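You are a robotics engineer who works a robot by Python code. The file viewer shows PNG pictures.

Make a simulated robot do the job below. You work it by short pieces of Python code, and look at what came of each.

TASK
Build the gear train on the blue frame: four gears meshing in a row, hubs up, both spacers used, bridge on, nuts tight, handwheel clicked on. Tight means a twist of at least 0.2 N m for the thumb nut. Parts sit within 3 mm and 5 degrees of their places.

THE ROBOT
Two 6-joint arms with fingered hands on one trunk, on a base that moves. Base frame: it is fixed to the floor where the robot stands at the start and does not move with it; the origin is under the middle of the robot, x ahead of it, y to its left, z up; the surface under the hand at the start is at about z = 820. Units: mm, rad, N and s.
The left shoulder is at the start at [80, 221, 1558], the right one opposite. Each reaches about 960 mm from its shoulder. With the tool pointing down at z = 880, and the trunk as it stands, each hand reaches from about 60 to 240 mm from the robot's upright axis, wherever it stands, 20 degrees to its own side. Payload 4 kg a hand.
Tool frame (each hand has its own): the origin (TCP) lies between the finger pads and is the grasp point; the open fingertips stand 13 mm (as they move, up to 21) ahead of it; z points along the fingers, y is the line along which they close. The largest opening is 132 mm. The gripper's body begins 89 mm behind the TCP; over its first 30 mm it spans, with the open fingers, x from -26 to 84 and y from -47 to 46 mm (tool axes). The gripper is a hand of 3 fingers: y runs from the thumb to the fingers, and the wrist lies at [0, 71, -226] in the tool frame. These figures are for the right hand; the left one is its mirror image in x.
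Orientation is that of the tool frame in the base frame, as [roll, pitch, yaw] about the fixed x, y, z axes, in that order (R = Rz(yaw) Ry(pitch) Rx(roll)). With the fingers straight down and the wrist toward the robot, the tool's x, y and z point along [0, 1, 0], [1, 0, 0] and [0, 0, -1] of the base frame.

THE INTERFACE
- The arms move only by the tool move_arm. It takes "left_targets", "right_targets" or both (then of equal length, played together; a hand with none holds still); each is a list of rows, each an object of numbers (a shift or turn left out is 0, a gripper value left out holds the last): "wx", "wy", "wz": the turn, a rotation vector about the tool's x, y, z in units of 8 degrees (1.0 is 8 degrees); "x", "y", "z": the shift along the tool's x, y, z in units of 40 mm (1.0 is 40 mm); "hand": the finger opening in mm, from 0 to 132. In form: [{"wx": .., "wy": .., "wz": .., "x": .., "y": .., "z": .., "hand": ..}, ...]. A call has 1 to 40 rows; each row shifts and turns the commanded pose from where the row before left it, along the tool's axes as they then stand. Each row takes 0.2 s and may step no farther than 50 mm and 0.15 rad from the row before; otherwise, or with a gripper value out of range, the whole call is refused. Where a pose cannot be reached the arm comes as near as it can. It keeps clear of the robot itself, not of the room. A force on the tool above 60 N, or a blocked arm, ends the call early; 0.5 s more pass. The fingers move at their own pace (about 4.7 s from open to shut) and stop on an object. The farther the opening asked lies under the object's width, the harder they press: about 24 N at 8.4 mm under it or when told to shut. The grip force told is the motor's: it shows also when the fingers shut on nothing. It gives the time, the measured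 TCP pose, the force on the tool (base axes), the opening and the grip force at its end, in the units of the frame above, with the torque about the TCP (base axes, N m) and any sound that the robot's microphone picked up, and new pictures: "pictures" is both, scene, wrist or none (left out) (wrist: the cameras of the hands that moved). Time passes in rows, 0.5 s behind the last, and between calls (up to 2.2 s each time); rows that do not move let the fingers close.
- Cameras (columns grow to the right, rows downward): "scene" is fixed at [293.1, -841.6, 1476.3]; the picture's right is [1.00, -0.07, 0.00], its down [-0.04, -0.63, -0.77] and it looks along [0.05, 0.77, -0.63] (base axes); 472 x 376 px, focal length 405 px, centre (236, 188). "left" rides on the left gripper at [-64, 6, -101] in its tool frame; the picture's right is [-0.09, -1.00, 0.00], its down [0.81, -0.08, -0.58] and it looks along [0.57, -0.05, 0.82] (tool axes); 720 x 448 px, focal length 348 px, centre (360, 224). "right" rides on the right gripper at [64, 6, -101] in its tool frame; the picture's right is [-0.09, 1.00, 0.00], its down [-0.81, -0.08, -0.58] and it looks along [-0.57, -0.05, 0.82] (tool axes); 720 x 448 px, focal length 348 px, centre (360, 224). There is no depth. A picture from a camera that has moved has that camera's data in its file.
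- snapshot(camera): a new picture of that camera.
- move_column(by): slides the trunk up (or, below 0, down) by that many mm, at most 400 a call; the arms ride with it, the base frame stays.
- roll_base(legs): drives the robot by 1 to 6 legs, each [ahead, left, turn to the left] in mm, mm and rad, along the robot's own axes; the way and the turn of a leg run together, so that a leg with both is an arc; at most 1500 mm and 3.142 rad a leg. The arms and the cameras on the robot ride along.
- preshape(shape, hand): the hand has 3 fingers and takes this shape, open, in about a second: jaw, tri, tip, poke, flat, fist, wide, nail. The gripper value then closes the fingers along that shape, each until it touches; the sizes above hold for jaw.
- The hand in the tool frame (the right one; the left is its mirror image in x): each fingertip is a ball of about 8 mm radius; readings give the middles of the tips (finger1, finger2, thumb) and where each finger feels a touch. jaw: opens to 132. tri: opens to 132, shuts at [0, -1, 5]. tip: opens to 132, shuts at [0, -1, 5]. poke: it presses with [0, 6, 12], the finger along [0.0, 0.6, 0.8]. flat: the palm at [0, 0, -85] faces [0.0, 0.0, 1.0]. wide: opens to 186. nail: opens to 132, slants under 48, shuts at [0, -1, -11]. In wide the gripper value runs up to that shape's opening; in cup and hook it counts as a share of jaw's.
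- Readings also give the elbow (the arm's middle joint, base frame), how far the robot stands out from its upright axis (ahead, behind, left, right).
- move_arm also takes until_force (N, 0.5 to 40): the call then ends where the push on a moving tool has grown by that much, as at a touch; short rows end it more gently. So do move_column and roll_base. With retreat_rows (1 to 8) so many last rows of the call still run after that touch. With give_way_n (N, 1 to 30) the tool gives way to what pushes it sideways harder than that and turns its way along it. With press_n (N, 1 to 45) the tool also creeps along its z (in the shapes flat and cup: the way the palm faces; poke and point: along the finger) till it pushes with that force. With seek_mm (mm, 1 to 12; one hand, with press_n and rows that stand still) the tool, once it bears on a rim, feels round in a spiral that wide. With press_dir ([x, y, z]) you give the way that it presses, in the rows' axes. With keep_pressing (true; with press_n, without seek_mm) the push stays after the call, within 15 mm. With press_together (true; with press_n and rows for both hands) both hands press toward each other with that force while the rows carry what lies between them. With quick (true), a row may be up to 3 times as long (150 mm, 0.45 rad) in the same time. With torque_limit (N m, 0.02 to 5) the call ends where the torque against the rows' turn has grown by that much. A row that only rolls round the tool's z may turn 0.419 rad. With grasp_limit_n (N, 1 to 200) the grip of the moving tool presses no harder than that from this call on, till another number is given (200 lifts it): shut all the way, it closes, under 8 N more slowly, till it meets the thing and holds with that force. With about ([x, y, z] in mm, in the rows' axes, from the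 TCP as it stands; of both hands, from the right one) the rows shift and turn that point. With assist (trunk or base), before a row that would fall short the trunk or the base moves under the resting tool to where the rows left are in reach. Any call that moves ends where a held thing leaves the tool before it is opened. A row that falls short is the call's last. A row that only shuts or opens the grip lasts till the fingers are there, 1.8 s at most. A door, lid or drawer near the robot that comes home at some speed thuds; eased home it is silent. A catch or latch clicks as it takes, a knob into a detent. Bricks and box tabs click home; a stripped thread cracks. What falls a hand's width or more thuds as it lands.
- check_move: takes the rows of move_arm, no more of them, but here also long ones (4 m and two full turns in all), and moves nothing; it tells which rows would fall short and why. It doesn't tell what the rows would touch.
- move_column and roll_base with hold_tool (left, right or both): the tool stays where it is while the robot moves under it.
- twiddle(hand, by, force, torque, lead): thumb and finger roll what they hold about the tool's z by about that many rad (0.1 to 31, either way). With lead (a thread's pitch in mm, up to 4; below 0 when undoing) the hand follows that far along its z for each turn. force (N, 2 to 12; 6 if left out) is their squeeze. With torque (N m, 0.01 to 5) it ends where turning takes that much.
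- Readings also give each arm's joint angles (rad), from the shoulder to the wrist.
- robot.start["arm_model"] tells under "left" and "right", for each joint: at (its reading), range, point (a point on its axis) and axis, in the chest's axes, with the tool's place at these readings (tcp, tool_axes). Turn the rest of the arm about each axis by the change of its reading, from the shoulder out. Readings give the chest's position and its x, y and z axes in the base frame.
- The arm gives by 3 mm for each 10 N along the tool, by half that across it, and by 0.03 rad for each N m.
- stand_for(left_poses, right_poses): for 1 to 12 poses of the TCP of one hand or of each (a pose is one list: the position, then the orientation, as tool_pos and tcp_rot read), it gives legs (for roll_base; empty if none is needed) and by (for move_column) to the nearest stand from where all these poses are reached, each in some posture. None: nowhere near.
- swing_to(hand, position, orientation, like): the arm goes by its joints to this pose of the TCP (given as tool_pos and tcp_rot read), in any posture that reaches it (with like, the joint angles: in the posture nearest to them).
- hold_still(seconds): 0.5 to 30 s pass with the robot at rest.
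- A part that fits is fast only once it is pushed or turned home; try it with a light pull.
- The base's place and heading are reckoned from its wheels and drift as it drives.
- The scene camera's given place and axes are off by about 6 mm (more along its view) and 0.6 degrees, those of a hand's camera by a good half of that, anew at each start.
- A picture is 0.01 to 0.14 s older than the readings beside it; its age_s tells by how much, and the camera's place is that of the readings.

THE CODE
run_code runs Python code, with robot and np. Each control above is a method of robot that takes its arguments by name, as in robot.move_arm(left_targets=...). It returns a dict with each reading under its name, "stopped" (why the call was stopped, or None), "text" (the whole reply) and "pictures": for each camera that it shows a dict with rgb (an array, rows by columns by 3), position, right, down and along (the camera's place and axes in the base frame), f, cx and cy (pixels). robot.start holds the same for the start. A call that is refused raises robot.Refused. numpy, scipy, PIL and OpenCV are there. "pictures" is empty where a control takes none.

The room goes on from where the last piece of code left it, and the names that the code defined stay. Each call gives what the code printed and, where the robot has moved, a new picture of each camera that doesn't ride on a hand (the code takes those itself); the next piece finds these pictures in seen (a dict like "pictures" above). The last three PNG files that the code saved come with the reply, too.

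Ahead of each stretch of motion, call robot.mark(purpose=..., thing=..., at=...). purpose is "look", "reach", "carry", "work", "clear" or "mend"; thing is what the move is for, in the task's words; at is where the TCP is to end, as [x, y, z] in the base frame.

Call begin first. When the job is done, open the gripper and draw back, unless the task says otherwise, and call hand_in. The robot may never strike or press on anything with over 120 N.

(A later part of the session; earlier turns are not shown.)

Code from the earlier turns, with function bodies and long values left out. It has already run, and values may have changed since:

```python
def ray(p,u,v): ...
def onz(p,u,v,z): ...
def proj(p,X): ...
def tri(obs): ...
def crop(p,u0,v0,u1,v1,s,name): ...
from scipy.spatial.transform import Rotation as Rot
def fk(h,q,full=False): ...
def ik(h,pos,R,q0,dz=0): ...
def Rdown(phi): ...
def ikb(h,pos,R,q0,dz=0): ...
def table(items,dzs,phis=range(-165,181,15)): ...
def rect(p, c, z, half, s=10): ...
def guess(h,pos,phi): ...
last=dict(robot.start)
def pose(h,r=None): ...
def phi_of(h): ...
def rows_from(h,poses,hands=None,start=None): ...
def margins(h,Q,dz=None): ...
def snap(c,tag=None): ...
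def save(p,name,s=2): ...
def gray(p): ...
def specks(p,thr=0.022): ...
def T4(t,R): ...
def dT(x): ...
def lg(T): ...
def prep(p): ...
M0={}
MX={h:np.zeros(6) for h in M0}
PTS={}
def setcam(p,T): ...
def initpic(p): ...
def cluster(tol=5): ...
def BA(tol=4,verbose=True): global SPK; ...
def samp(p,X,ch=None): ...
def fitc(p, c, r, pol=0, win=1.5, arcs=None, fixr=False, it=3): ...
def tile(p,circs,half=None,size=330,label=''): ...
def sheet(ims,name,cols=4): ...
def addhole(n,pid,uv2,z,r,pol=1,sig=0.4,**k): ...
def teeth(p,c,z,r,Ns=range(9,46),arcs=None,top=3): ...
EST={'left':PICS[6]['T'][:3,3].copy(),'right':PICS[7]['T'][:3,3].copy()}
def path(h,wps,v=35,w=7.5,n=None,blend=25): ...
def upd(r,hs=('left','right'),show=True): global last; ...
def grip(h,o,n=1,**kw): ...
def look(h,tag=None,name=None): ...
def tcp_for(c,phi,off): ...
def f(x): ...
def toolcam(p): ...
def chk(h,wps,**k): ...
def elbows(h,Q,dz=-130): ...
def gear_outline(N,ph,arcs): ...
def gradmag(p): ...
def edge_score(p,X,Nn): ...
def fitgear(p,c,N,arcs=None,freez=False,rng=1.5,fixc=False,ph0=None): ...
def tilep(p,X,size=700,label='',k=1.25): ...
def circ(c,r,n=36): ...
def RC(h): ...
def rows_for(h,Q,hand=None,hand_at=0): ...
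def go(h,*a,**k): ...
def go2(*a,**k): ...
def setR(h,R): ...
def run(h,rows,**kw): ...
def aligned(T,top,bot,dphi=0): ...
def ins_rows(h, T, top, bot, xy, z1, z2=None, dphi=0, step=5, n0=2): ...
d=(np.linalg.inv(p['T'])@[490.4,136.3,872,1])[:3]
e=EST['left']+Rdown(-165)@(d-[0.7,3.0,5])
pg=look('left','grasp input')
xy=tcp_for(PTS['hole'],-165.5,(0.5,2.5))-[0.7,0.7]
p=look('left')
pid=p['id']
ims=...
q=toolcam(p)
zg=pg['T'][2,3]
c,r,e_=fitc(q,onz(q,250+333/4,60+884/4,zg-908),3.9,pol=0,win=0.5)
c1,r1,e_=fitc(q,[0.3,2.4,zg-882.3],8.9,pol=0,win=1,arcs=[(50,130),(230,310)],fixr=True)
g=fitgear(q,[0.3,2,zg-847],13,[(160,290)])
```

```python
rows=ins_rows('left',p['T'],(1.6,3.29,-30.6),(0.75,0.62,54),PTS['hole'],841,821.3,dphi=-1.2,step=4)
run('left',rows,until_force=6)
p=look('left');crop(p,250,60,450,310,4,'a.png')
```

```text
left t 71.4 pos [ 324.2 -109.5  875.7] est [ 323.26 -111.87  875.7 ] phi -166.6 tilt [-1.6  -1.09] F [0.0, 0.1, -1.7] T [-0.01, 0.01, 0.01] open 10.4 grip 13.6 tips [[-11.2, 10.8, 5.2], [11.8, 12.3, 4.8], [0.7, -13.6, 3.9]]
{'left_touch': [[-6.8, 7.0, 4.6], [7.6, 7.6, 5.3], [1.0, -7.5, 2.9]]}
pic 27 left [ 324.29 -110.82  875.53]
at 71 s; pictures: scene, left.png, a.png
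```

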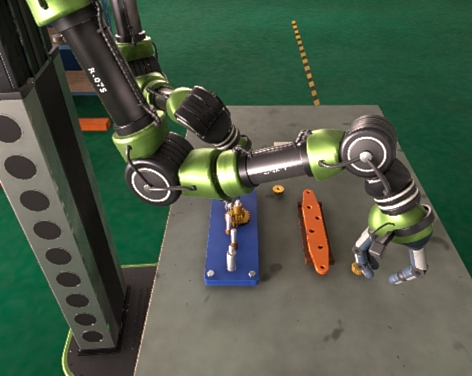

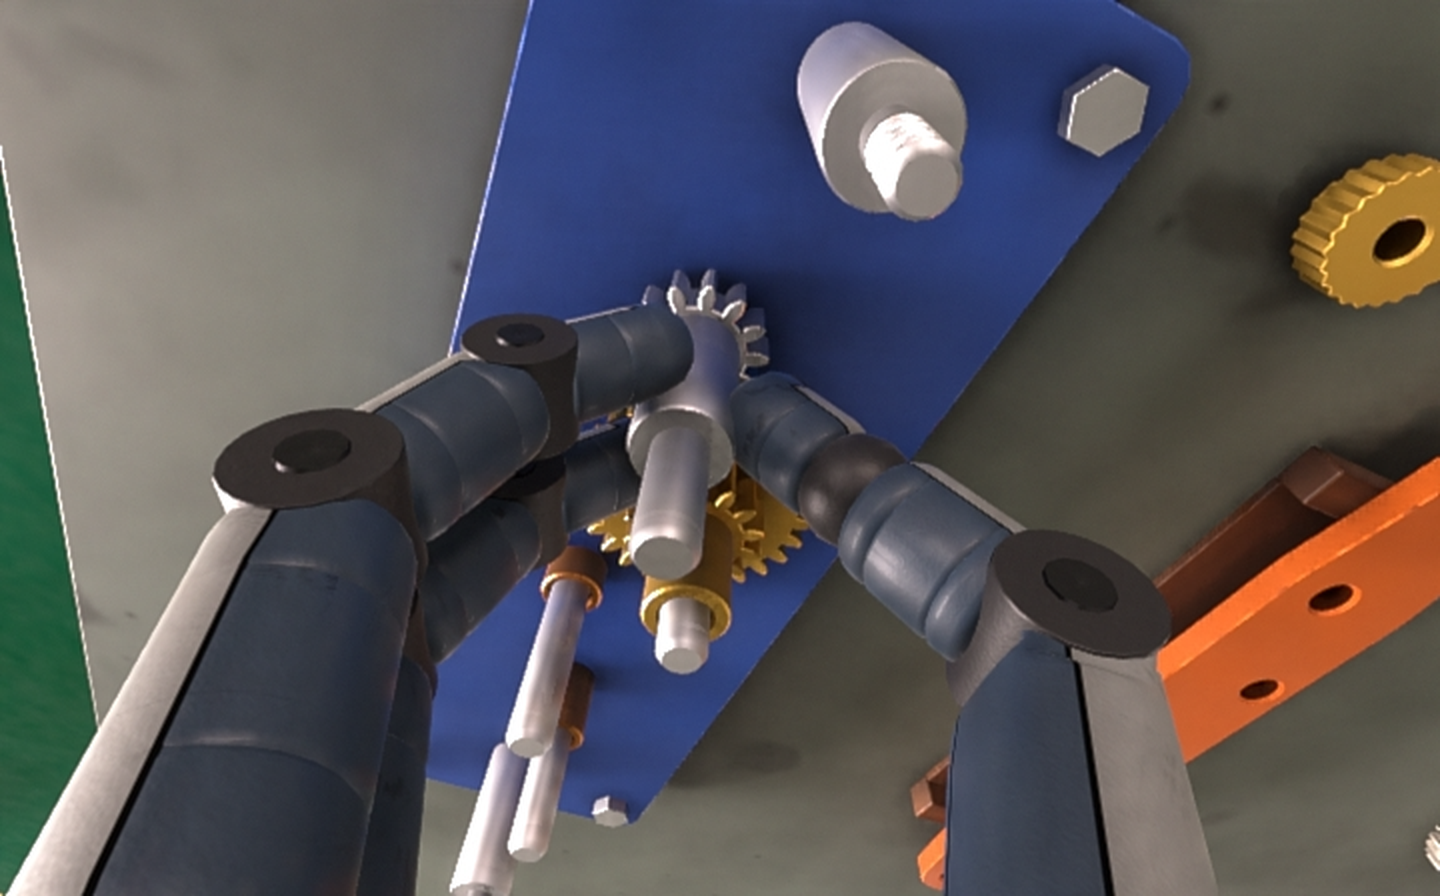

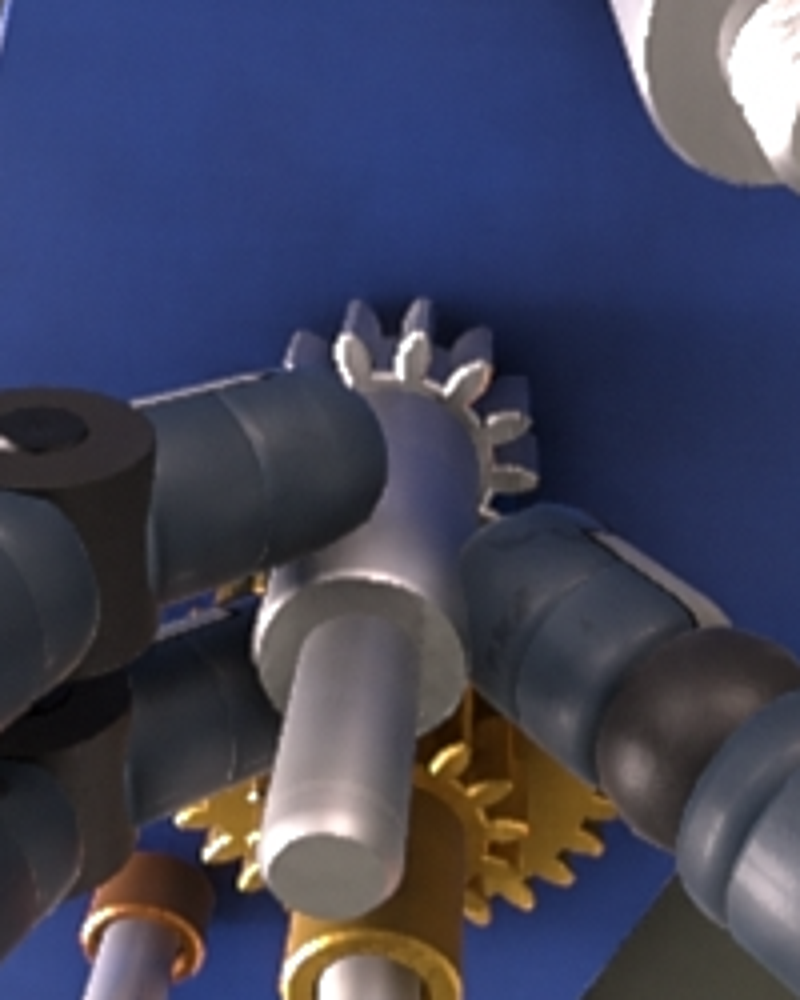

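```python
robot.mark(purpose='clear',thing='input gear with its shaft',at=[324,-111,940])
grip('left',26)
p=look('left','input placed',name='b.png');pid=p['id'];pb=p
ims=[addhole('s1',pid,None,891,3.8,pol=0,win=.8,fixr=True),addhole('s2',pid,None,891,3.8,pol=0,win=.8,fixr=True),addhole('studL',pid,None,901.8,3.1,pol=0,win=.7),addhole('b2',pid,None,839,5.1),addhole('nut1',pid,None,835.4,4.2)]
xy=tcp_for(PTS['silver'],-165,(0.7,2.6))-[1,1]
robot.mark(purpose='reach',thing='silver gear',at=[*map(float,xy),855.5])
go('left',[(*EST['left'][:2],950,-166),(xy[0]-15,xy[1]-10,930,-165),(*xy,872,-165)],blend=25,v=32)
p=look('left');ims.append(addhole('silver',p['id'],None,853.6,5.1));BA(2.5,False);sheet(ims,'a.png',6)
d=(np.linalg.inv(p['T'])@np.r_[PTS['silver'],1])[:3];print(d,PTS['silver'],PTS['studL'])
```

```text
left t 72.6 pos [ 324.1 -109.5  876. ] est [ 323.26 -111.87  875.7 ] phi -166.6 tilt [-1.6  -1.09] F [0.0, 0.2, 1.1] T [0.0, -0.02, 0.02] open 26.0 grip 0.1 tips [[-12.1, 20.6, 5.0], [11.6, 20.9, 5.4], [-0.4, -22.4, 4.2]]
{'left_mean force': [0.21, -0.04, -0.34], 'right_mean force': [-0.09, 0.03, -0.05]}
pic 28 left [ 324.22 -110.77  875.83]
s1 28 [ 334.94 -151.96  891.  ] 3.8 0.06
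s2 28 [ 312.33 -192.47  891.  ] 3.8 0.14
studL 28 [333.19 -57.65 901.8 ] 3.28 0.09
b2 28 [ 507.61 -129.63  839.  ] 5.11 0.14
nut1 28 [445.83 -48.64 835.4 ] 4.24 0.05
left t 76.5 pos [620.4 111.2 871.7] est [622.25 109.84 872.  ] phi -164.9 tilt [-0.26 -0.25] F [0.1, 0.0, -0.3] T [0.01, 0.01, -0.01] open 26.6 grip 0.0 tips [[-12.1, 20.6, 5.0], [11.6, 20.9, 5.4], [0.0, -22.7, 3.4]]
pic 29 left [620.86 110.92 871.56]
silver 29 [619.94 110.36 853.6 ] 5.02 0.05
mounts {'left': array([ 4.12, -2.21,  1.07, -0.98, -3.65, -0.07]), 'right': array([ 0.74,  0.48, -1.95,  4.08,  0.42, -1.75])} sd [0.33 0.92 1.25 0.69 0.81 0.74 0.32 0.92 1.26 0.74 0.75 0.73 1.52] table 819.99 n 355 med err 0.109
[ 0.6   0.97 18.53] [620.98 109.41 853.36] [332.67 -57.72 902.07]
at 76 s; pictures: scene, b.png, left.png, a.png
```

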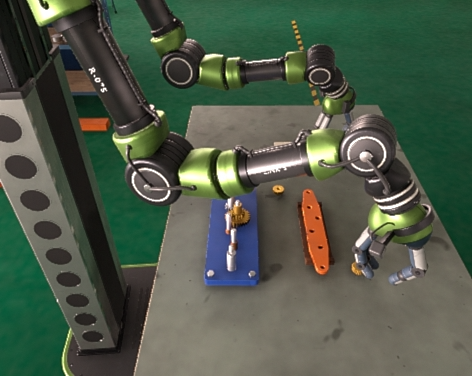

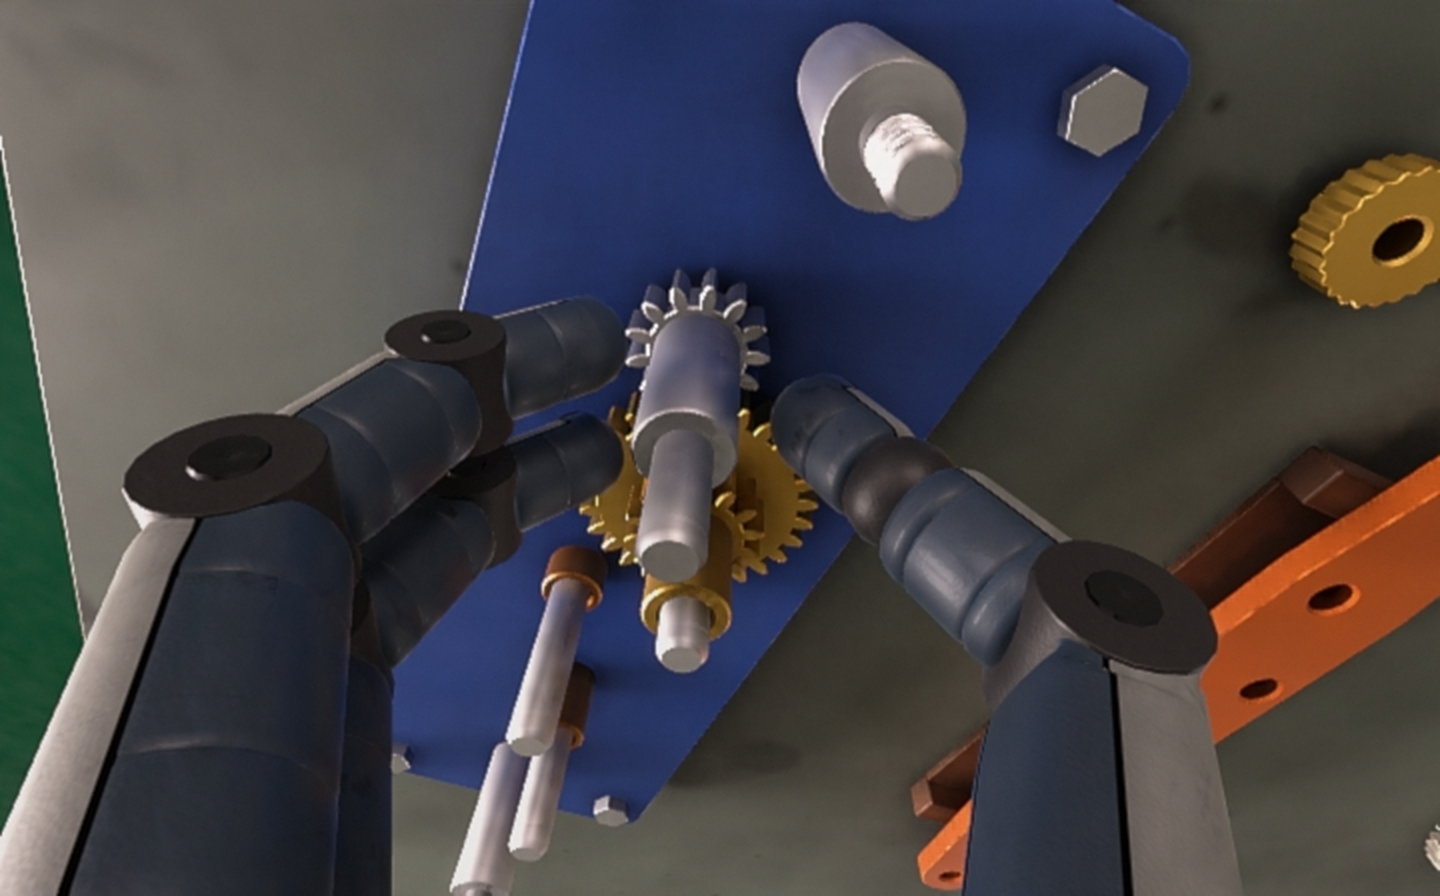

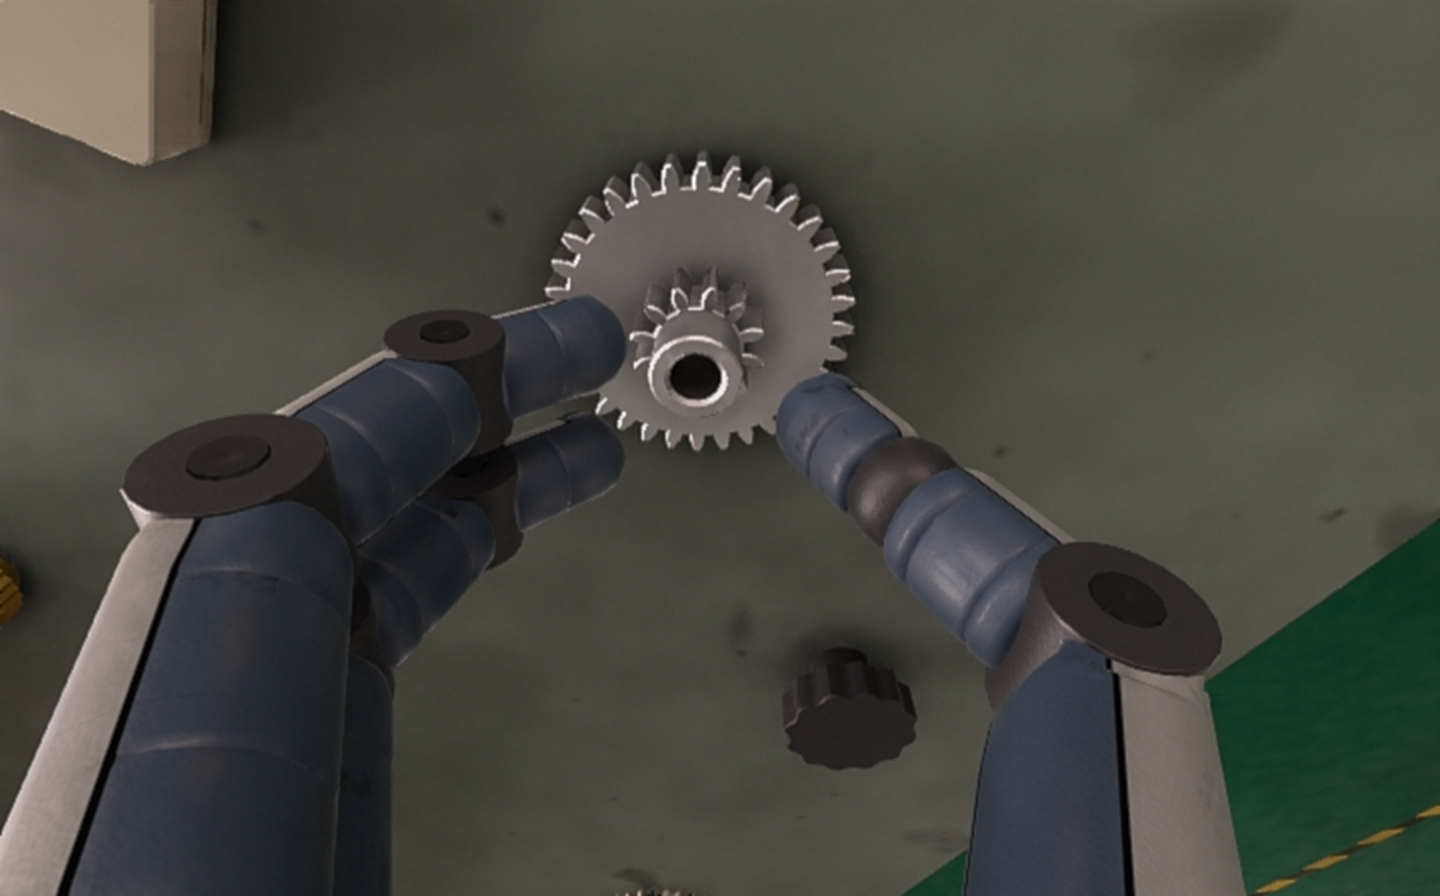

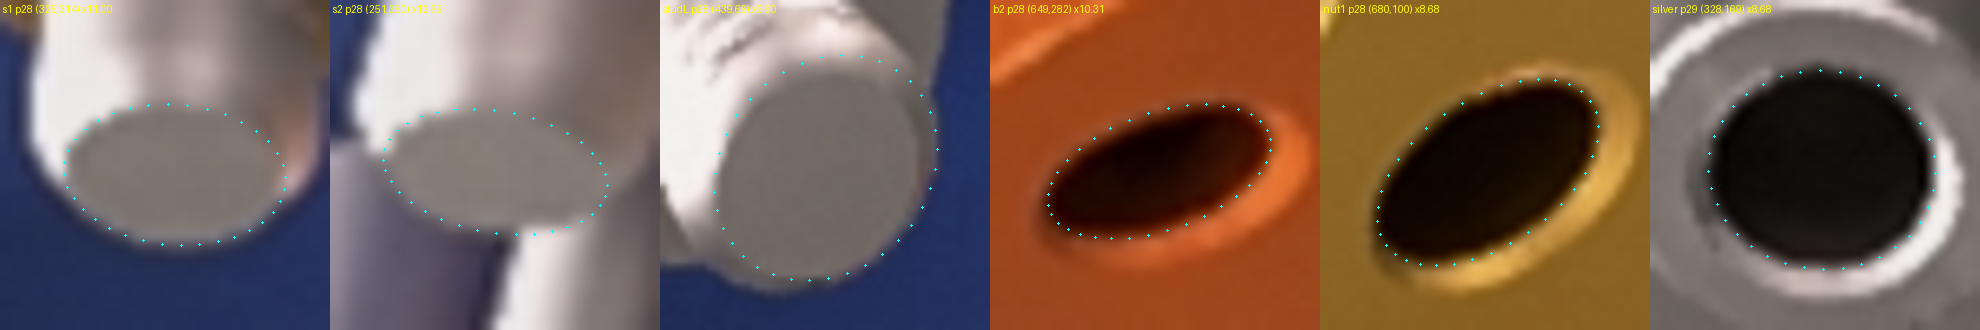

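```python
gb=fitgear(pb,np.r_[PTS['s1'][:2],845],27,[(-50,70),(150,240)],rng=.5);print(gb[:3])
dph=(gb[1]-5.54+6.667)%13.333-6.667;ph_bp=23.89+dph;print('brass pinion phase',ph_bp,fitgear(pb,np.r_[PTS['s1'][:2],856],14,[(-40,80)],fixc=True)[1])
gs=fitgear(p,np.r_[PTS['silver'][:2],829],32,[(-10,160),(240,320)],rng=.5);gs2=fitgear(p,np.r_[PTS['silver'][:2],840.5],12,[(-10,215)],rng=.5);print(gs[:3],gs2[:3])
def mesh_phase(cA,NA,phA,cB,NB):
    th=np.degrees(np.arctan2(cB[1]-cA[1],cB[0]-cA[0]));fA=(th-phA)/(360/NA);return (th+180-(0.5-fA)*360/NB)%(360/NB)
def wrap(a,N):P_=360/N;return (a+P_/2)%P_-P_/2
want=mesh_phase(PTS['s1'],14,ph_bp,PTS['s2'],32);dphi=wrap(want-gs[1],32);print(want,dphi)
sheet([tilep(pb,gb[3]),tilep(p,np.r_[gs[3],gs2[3]])],'a.png')
e=EST['left']+Rdown(-165)@(d-[0.7,2.6,2.0])
go('left',[(*e,-165)],v=12,hand=22)
grip('left',0,n=2,grasp_limit_n=16)
pg=look('left','grasp silver');crop(pg,250,70,450,270,4,'b.png')
```

```text
(array([ 335.2 , -152.51,  845.  ]), np.float64(5.716912505175415), np.float64(1.095895835336511))
brass pinion phase 24.066912505175416 18.041040540209757
(array([620.84, 109.31, 829.  ]), np.float64(7.344316938468466), np.float64(1.5595081839853664)) (array([620.96, 109.08, 840.5 ]), np.float64(7.400307549048001), np.float64(1.3866414279027404))
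3.9084406219373733 -3.4358763165310924
left t 77.7 pos [624.1 111.8 855.9] est [623.81 110.36 855.47] phi -164.9 tilt [-0.26 -0.25] F [0.1, -0.2, 0.0] T [0.03, 0.01, -0.03] open 22.7 grip 0.0 tips [[-11.7, 18.5, 5.5], [12.2, 19.8, 5.7], [-0.3, -20.2, 4.3]]
left t 79.1 pos [623.8 111.8 855.1] est [623.81 110.36 855.47] phi -164.7 tilt [-0.51 -0.2 ] F [-0.9, -0.2, 0.6] T [-0.05, 0.12, -0.02] open 10.9 grip 11.3 tips [[-11.9, 13.0, 5.7], [12.0, 15.0, 5.4], [-0.1, -13.4, 4.2]]
{'left_mean force': [-0.53, -0.27, 0.39], 'left_touch': [[-6.8, 11.7, 14.5], [6.5, 14.1, 15.3], [1.0, -8.5, 3.5]], 'right_mean force': [0.09, -0.03, -0.07]}
pic 30 left [624.14 111.39 855.03]
at 79 s; pictures: scene, a.png, left.png, b.png
```

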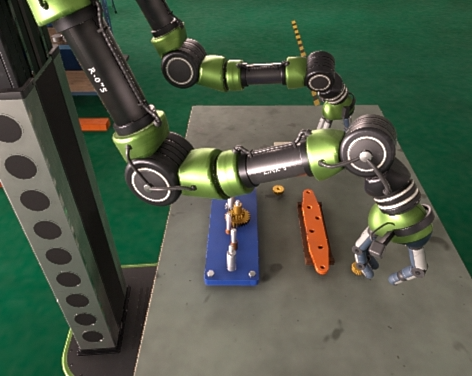

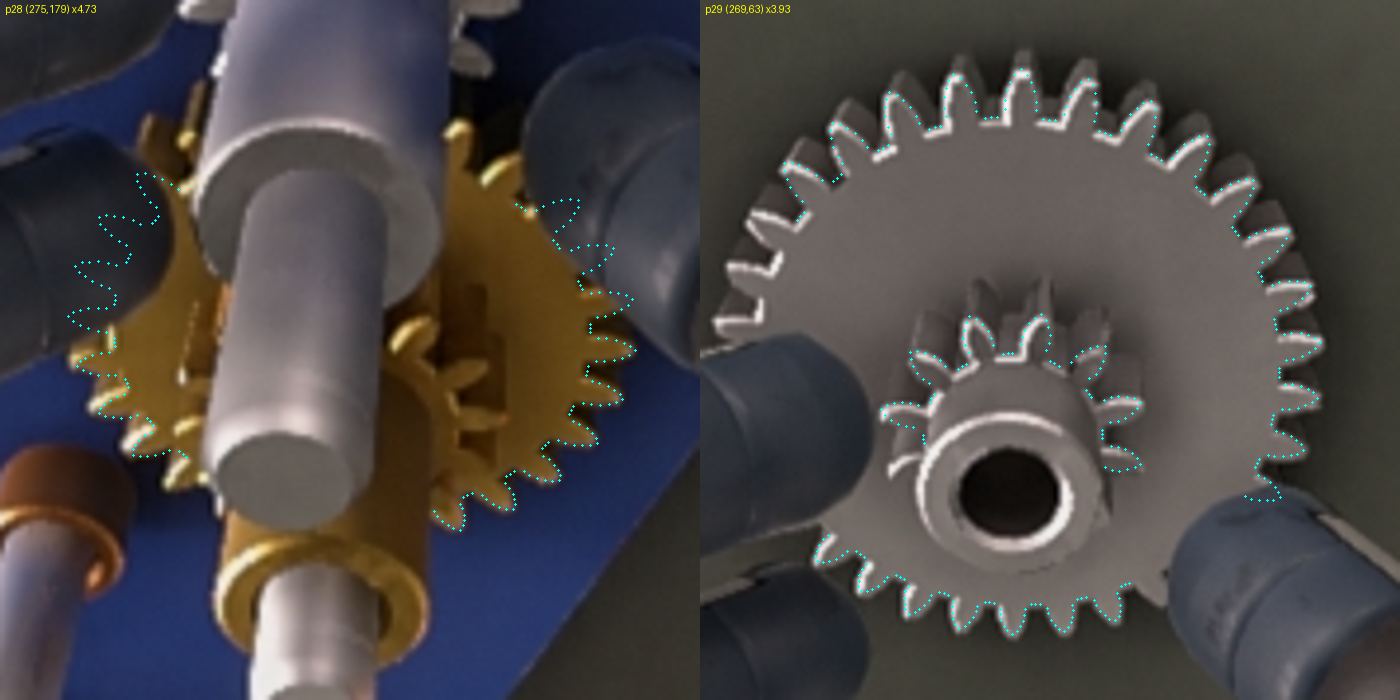

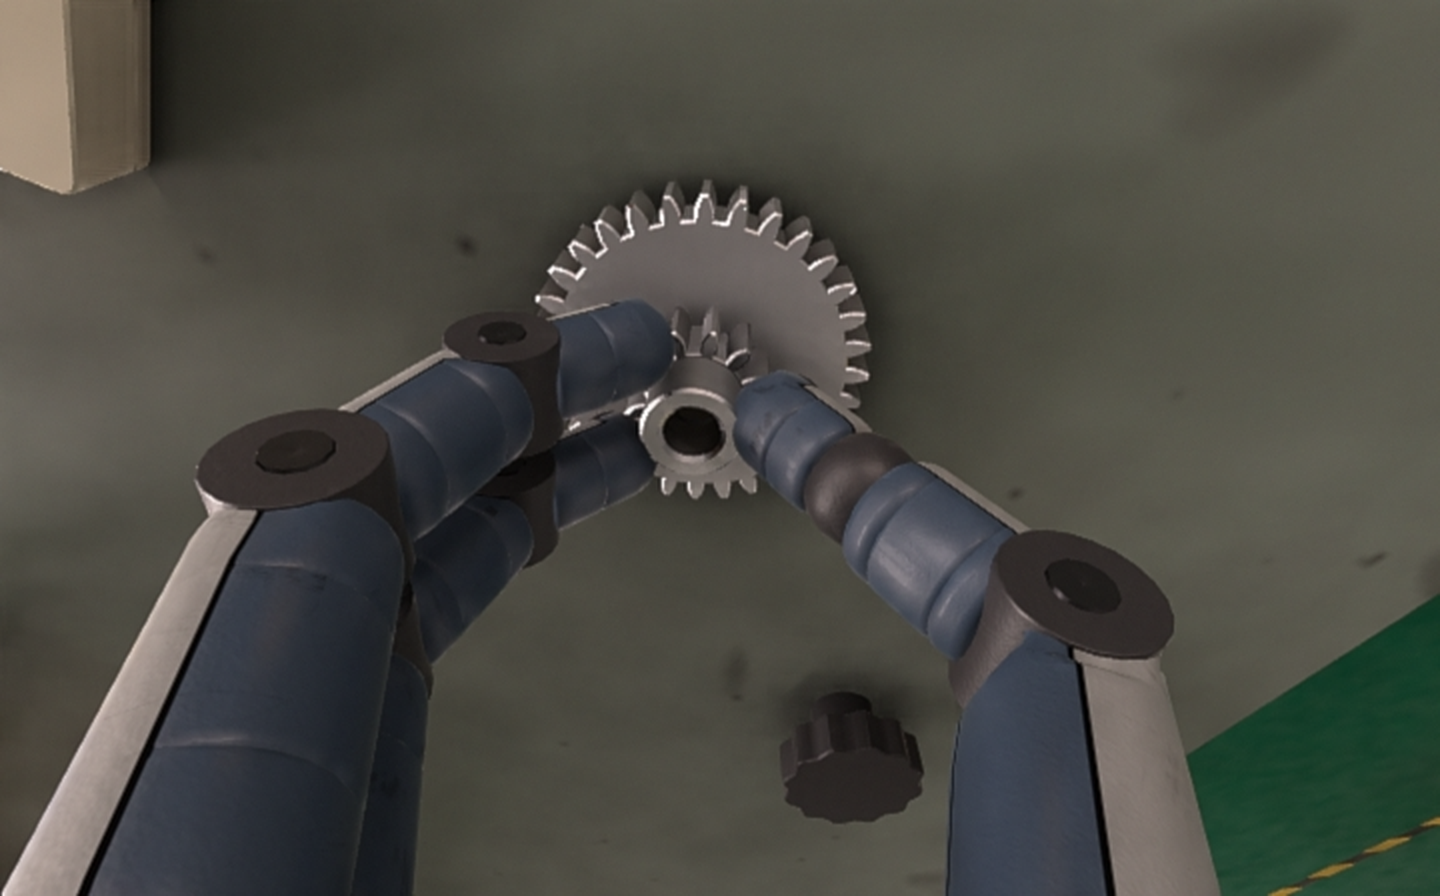

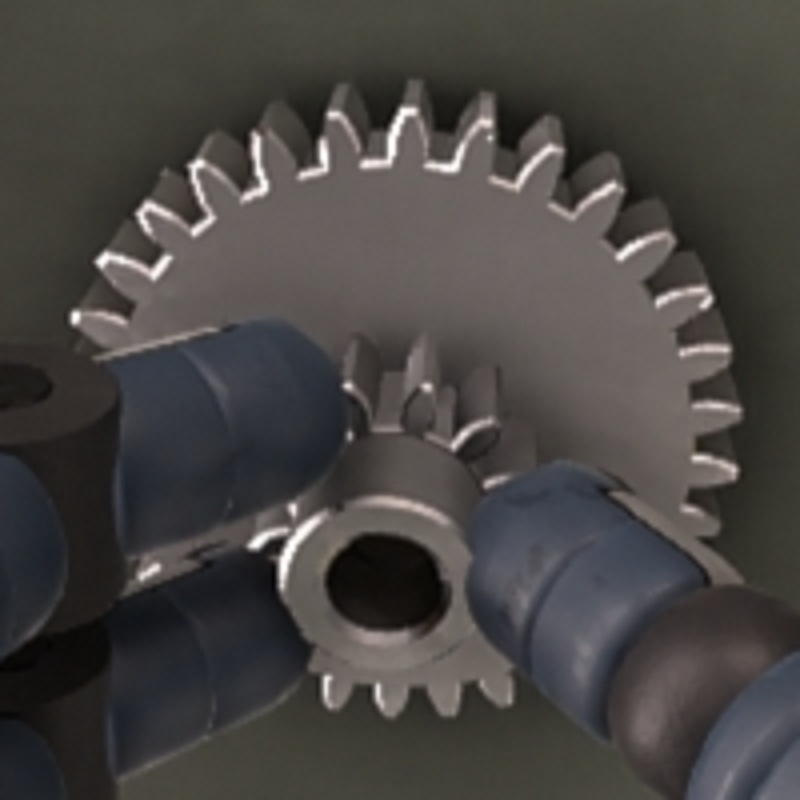

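```python
robot.mark(purpose='mend',thing='silver gear',at=[624,111,857])
run('left',[{'hand':19},{'z':-1.7/40,'hand':19}])
grip('left',0,n=2,grasp_limit_n=14)
pg=look('left','grasp silver');crop(pg,250,70,450,270,4,'b.png')
```

```text
left t 80.3 pos [624.1 112.2 855.4] est [623.81 110.36 857.17] phi -164.9 tilt [-0.21 -0.23] F [-0.5, 0.0, 0.5] T [-0.02, -0.01, 0.0] open 18.1 grip 0.1 tips [[-12.5, 18.3, 5.2], [12.5, 17.4, 5.0], [-0.5, -19.2, 4.3]]
left t 81.7 pos [624.1 112.2 855.1] est [623.81 110.36 857.17] phi -164.9 tilt [-0.21 -0.23] F [0.0, 0.9, -0.2] T [-0.02, 0.0, 0.01] open 7.6 grip 9.4 tips [[-12.3, 8.7, 4.7], [11.9, 11.7, 5.4], [-0.4, -14.5, 3.7]]
{'left_mean force': [0.45, -0.16, 0.18], 'left_touch': [[-5.9, 5.9, 4.3], [8.2, 7.8, 6.6], [0.2, -7.4, 4.9]], 'right_mean force': [0.19, -0.06, 0.03]}
pic 31 left [624.22 111.34 854.44]
at 82 s; pictures: scene, left.png, b.png
```

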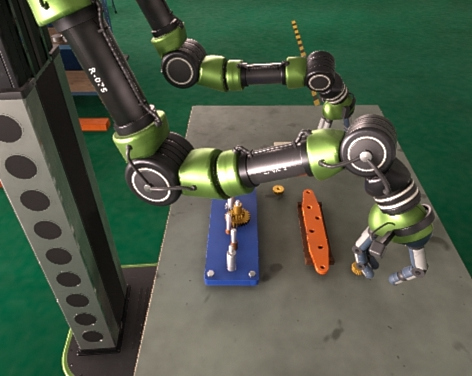

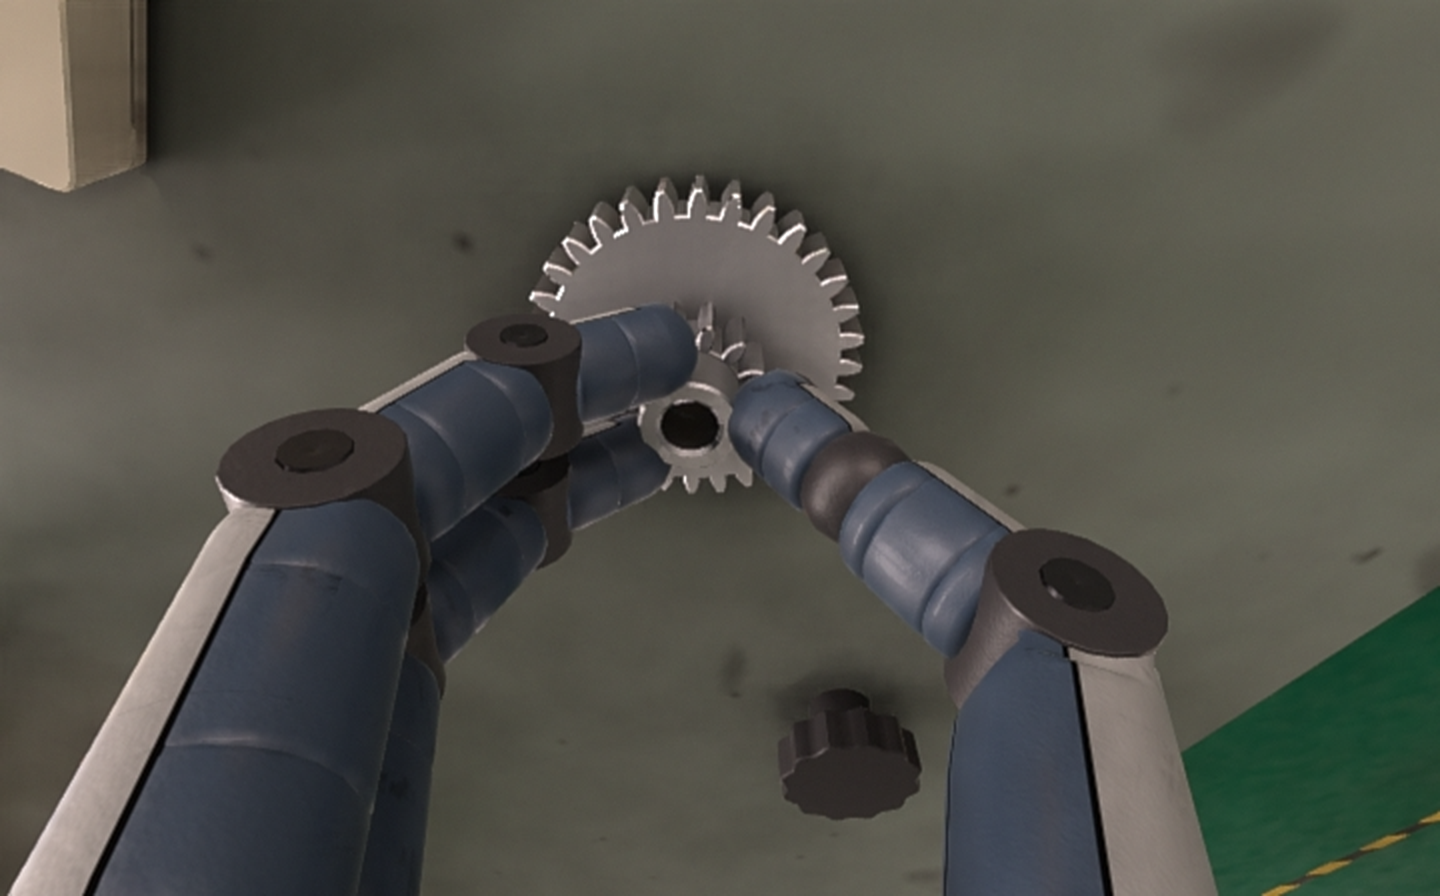

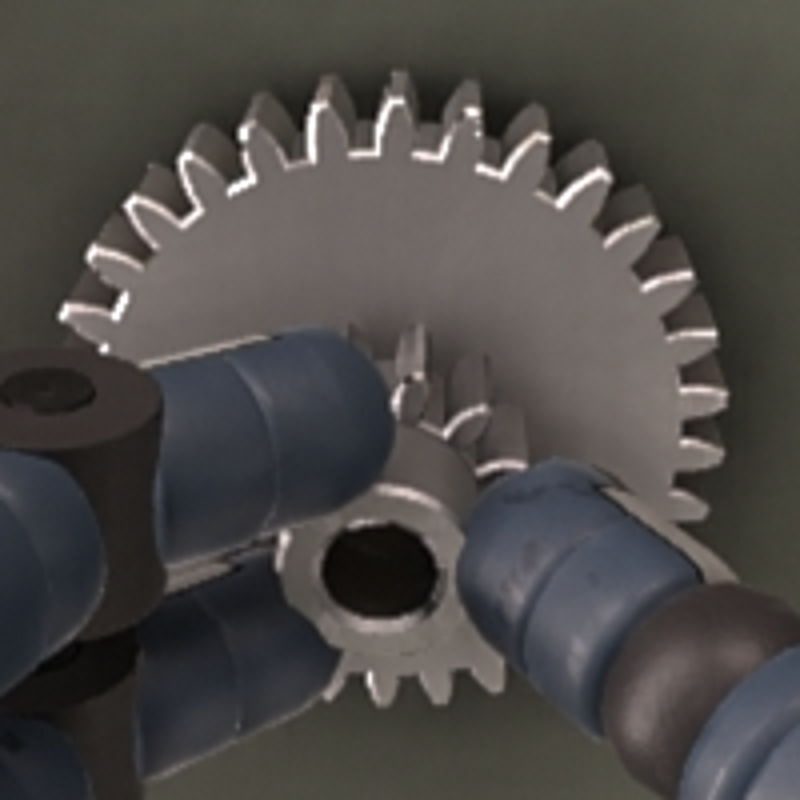

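```python
ph=-168.4
xy=tcp_for(PTS['s2'],ph,(0.5,1.6))-[0.7,0.6];e=EST['left'].copy()
robot.mark(purpose='carry',thing='silver gear',at=[*map(float,xy),882.5])
go('left',[(*e[:2],925,-165),(xy[0]+60,xy[1]+58,958,ph),(*xy,955,ph),(*xy,934,ph)],blend=30,v=30)
p=look('left');crop(p,250,70,450,270,4,'a.png')
```

```text
left hand would fall short: row 19 (row 19: the arm would meet the other arm; short by 9.0 mm and 0.0 rad; the last pose is in reach with the trunk moved by -50.0 mm; with assist the robot looks for a place from which the rows are in reach)
left fingertips at the last pose, as now bent (base frame): [[302.0, -182.0, 929.0], [304.0, -206.0, 928.0], [327.0, -189.0, 930.0]] [0.45, 0.42, 0.4, 0.42, 0.46, 0.5, 0.54, 0.55, 0.51, 0.47, 0.43, 0.39, 0.36, 0.32, 0.28, 0.25, 0.23, 0.24, 0.26]
Traceback (most recent call last):
  File "code46", line 5, in <module>
    go('left',[(*e[:2],925,-165),(xy[0]+60,xy[1]+58,958,ph),(*xy,955,ph),(*xy,934,ph)],blend=30,v=30)
    ~~^^^^^^^^^^^^^^^^^^^^^^^^^^^^^^^^^^^^^^^^^^^^^^^^^^^^^^^^^^^^^^^^^^^^^^^^^^^^^^^^^^^^^^^^^^^^^^^
  File "code36", line 10, in go
    r=_go(h,*a,**k);TILT[h]=np.zeros(3);return r
  File "code14", line 37, in go
    if not c.startswith('every row'):print(c,margins(h,Q));raise RuntimeError('reach')
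                                                           ^^^^^^^^^^^^^^^^^^^^^^^^^^^
RuntimeError: reach
at 82 s; pictures: scene
```

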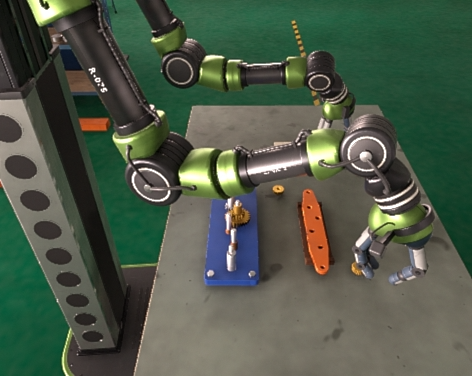

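```python
def chk2(L,R,v=30,w=7.5,blend=30):
    n=max(len(path('left',L,v,w,None,blend)),len(path('right',R,v,w,None,blend)))
    QL=path('left',L,v,w,n,blend);QR=path('right',R,v,w,n,blend)
    return QL,QR
for Rw in [(540,-490,950,135),(520,-540,950,130)]:
    QL,QR=chk2([(*e[:2],925,-165),(xy[0]+60,xy[1]+58,958,ph),(*xy,955,ph),(*xy,934,ph)],[Rw])
    a=rows_for('left',QL)+[{'z':.5}]*3;b=rows_for('right',QR)+[{'z':0}]*3
    print(Rw,robot.check_move(left_targets=a,right_targets=b)['text'].split('\n')[0],elbows('right',QR[-1:]),last['right_elbow'])
```

```text
(540, -490, 950, 135) every row is in reach [[ 199.24 -285.03 1076.13    0.14    0.  ]] [194.1, -262.5, 1072.3]
(520, -540, 950, 130) every row is in reach [[ 199.93 -301.82 1079.81    0.13    0.  ]] [194.1, -262.5, 1072.3]
at 82 s; pictures: scene
```

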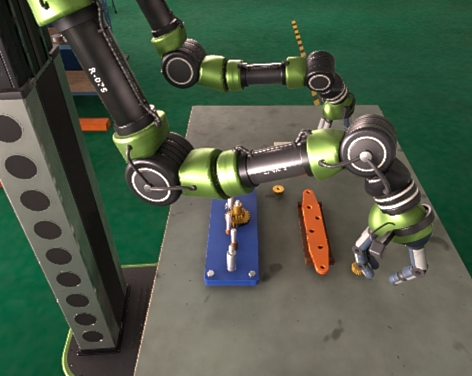

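```python
robot.mark(purpose='carry',thing='silver gear',at=[*map(float,xy),882.5])
go2([(*e[:2],925,-165),(xy[0]+60,xy[1]+58,958,ph),(*xy,955,ph),(*xy,934,ph)],[(525,-530,950,130)],blend=30,v=30)
p=look('left');crop(p,250,70,450,270,4,'a.png')
```

```text
left t 86.7 pos [ 315.  -191.8  933.2] est [ 312.76 -192.25  934.  ] phi -168.2 tilt [-0.2  -0.04] F [0.2, -0.1, -2.7] T [-0.03, -0.02, 0.01] open 7.6 grip 14.4 tips [[-11.9, 8.0, 4.0], [11.9, 11.7, 5.4], [-0.3, -13.2, 3.8]]
right t 86.7 pos [ 525.9 -530.2  947.2] est [ 525. -530.  950.] phi 129.8 tilt [-0.04  0.23] F [-0.8, -0.7, 0.5] T [0.0, -0.02, 0.03] open 21.2 grip 0.0 tips [[11.5, 18.9, 5.0], [-11.8, 20.0, 5.6], [-0.3, -19.4, 3.5]]
{'left_touch': [[-6.0, 5.9, 4.6], [8.0, 8.2, 4.5], [0.7, -6.7, 3.8]]}
pic 32 left [ 314.54 -192.18  932.99]
at 87 s; pictures: scene, left.png, a.png
```

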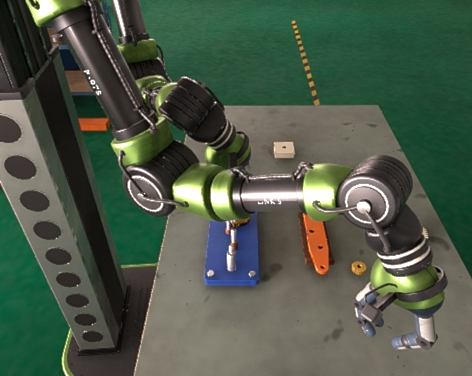

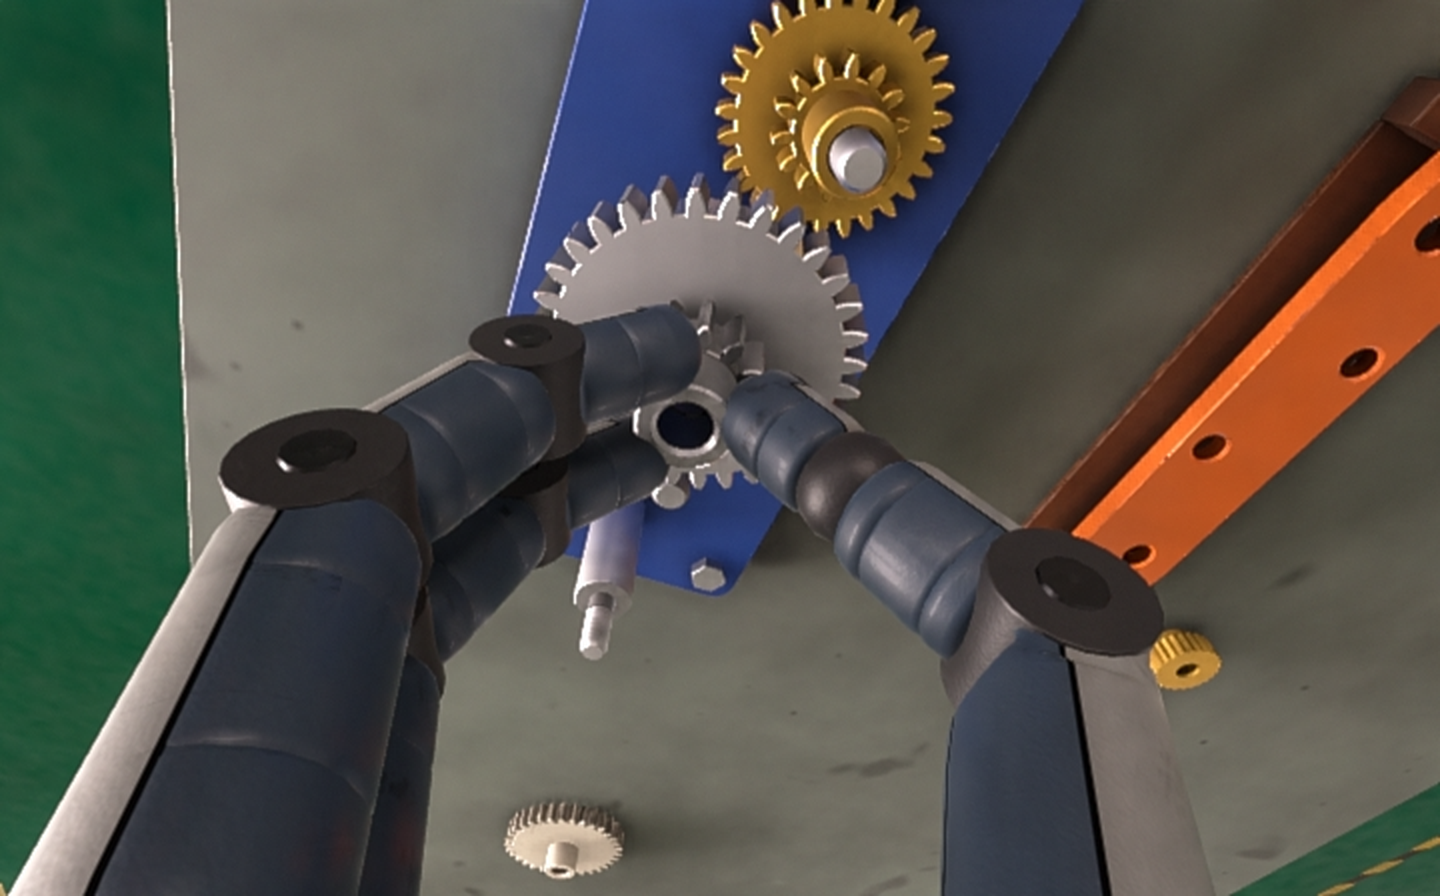

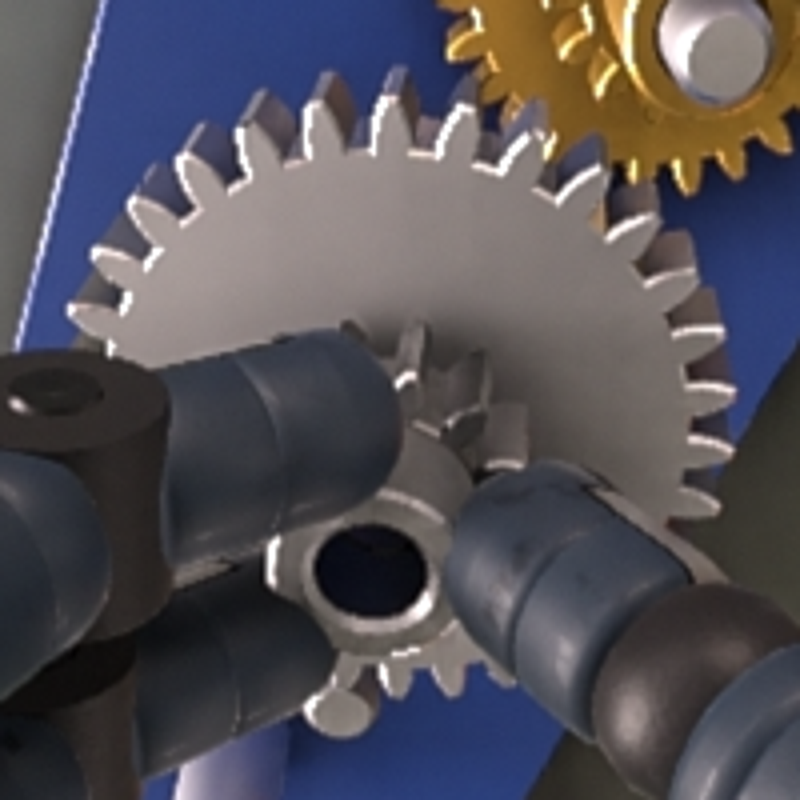

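```python
pid=p['id']
ims=[addhole('s1',pid,None,891,3.8,pol=0,win=.6,fixr=True),addhole('s3',pid,None,891,3.8,pol=0,win=.8,fixr=True,sig=.6),addhole('b3',pid,None,839,5.1),addhole('b4',pid,None,839,5.1),addhole('b5',pid,None,839,5.1),addhole('nut2',pid,(1187,670),835.4,4.1),addhole('nut2',2,(667,478),835.4,4.1)]
BA(2.5,False);print(PTS['nut2'],p['T'][:3,3],pg['T'][:3,3])
q=toolcam(p);zg=pg['T'][2,3]
c,r,e_=fitc(q,onz(q,250+372/4,70+571/4,zg-PTS['silver'][2]),5.1,pol=1,win=0.7);print(c,r,e_)
g=fitgear(q,[0.3,2,zg-829.2],32,[(115,280)]);print(g[:3])
gb=fitgear(p,np.r_[PTS['s1'][:2],845.2],27,[(-60,60),(140,220)],rng=.5);gb2=fitgear(p,np.r_[PTS['s1'][:2],856.3],14,[(0,240)],rng=.5);print(gb[:3],gb2[:3])
sheet(ims,'a.png',7);sheet([tilep(q,np.r_[g[3],circ(c,r)]),tilep(p,np.r_[gb[3],gb2[3]])],'b.png')
print('s2 in tool',np.linalg.inv(p['T'])@np.r_[PTS['s2'],1])
def world_ang(T,a):
    v=T[:3,:3]@[np.cos(np.radians(a)),np.sin(np.radians(a)),0];return np.degrees(np.arctan2(v[1],v[0]))
want=mesh_phase(PTS['s1'],14,gb2[1],PTS['s2'],32);dphi=wrap(want-world_ang(p['T'],g[1]),32);print(want,dphi)
```

```text
s1 32 [ 334.89 -152.15  891.  ] 3.8 0.07
s3 32 [ 320.12 -242.15  891.  ] 3.8 0.07
b3 32 [ 518.   -168.61  839.  ] 5.1 0.09
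b4 32 [ 495.46 -209.06  839.  ] 5.12 0.06
b5 32 [ 503.31 -258.56  839.  ] 4.88 0.13
nut2 32 [ 571.13 -314.34  835.4 ] 4.05 0.19
nut2 2 [ 572.41 -314.08  835.4 ] 4.13 0.09
mounts {'left': array([ 3.96, -2.14,  0.9 , -0.73, -3.28, -0.26]), 'right': array([ 0.72,  0.45, -1.83,  4.26,  0.44, -1.56])} sd [0.31 0.91 1.25 0.62 0.74 0.68 0.31 0.92 1.25 0.71 0.71 0.71 1.52] table 819.86 n 390 med err 0.112
[ 572.36 -314.45  835.2 ] [ 314.26 -191.96  933.58] [624.   111.33 855.73]
[1.41 2.25 2.45] 5.011250774794683 0.05856809410313879
(array([ 1.52,  0.52, 26.53]), np.float64(6.963390903823741), np.float64(1.388411838961883))
(array([ 334.54, -151.92,  845.2 ]), np.float64(6.035299088055891), np.float64(1.584916729072076)) (array([ 334.32, -151.8 ,  856.3 ]), np.float64(23.11796041112138), np.float64(1.5551874719467027))
s2 in tool [-0.    2.21 42.57  1.  ]
4.266517559788227 -0.628914801909076
at 87 s; pictures: b.png
```

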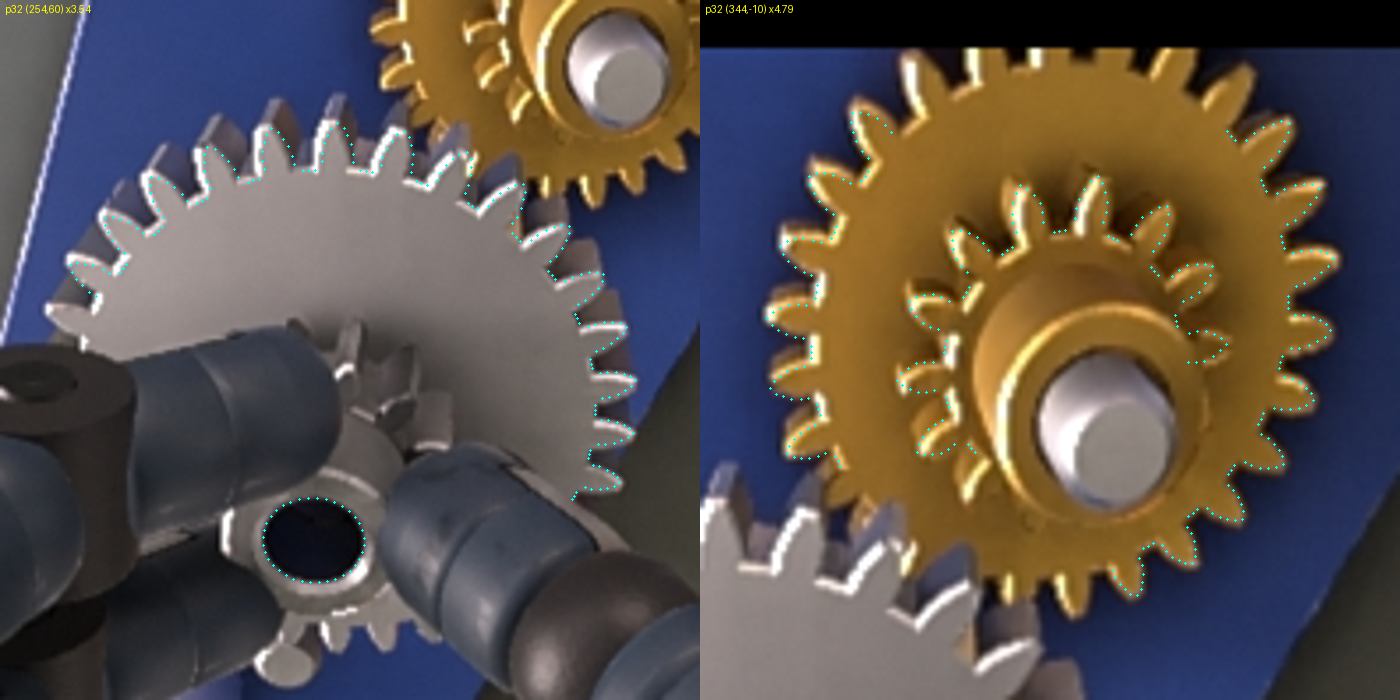

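```python
def fit_held(p,top,L,N,arcs,c0):
    top=np.array(top,float);a=np.array(c0,float)-top;a/=np.linalg.norm(a);ph=None
    for it in range(5):
        Rg=Rot.from_rotvec(np.cross([0,0,1],a)).as_matrix();Tg=T4(top,Rg)
        qq={k:p[k] for k in('rgb','f','cx','cy','id')};setcam(qq,np.linalg.inv(Tg)@M0[p['cam']]@dT(MX[p['cam']]))
        g=fitgear(qq,[0,0,L],N,arcs,rng=1 if it==0 else .5,ph0=ph);ph=g[1]
        cw=Rg@g[0];print(it,top+cw,round(ph,2),round(g[2],3));a=0.3*a+0.7*cw/np.linalg.norm(cw);a/=np.linalg.norm(a)
    return a,ph,tilep(qq,g[3],900)
a,phs,im=fit_held(p,c,24.1,32,[(115,280),(-12,15)],g[0]);im.save('a.png')
print(a,c+a*33.4,wrap(want-world_ang(p['T'],phs),32))
```

```text
0 [ 1.02  0.9  26.51] 6.35 1.519
1 [ 1.02  1.05 26.51] 6.36 1.566
2 [ 0.98  1.06 26.51] 6.46 1.568
3 [ 0.97  1.09 26.51] 6.53 1.567
4 [ 0.97  1.09 26.51] 6.56 1.565
[-0.02 -0.05  1.  ] [ 0.81  0.63 35.8 ] -1.034627782373235
at 87 s; pictures: a.png
```

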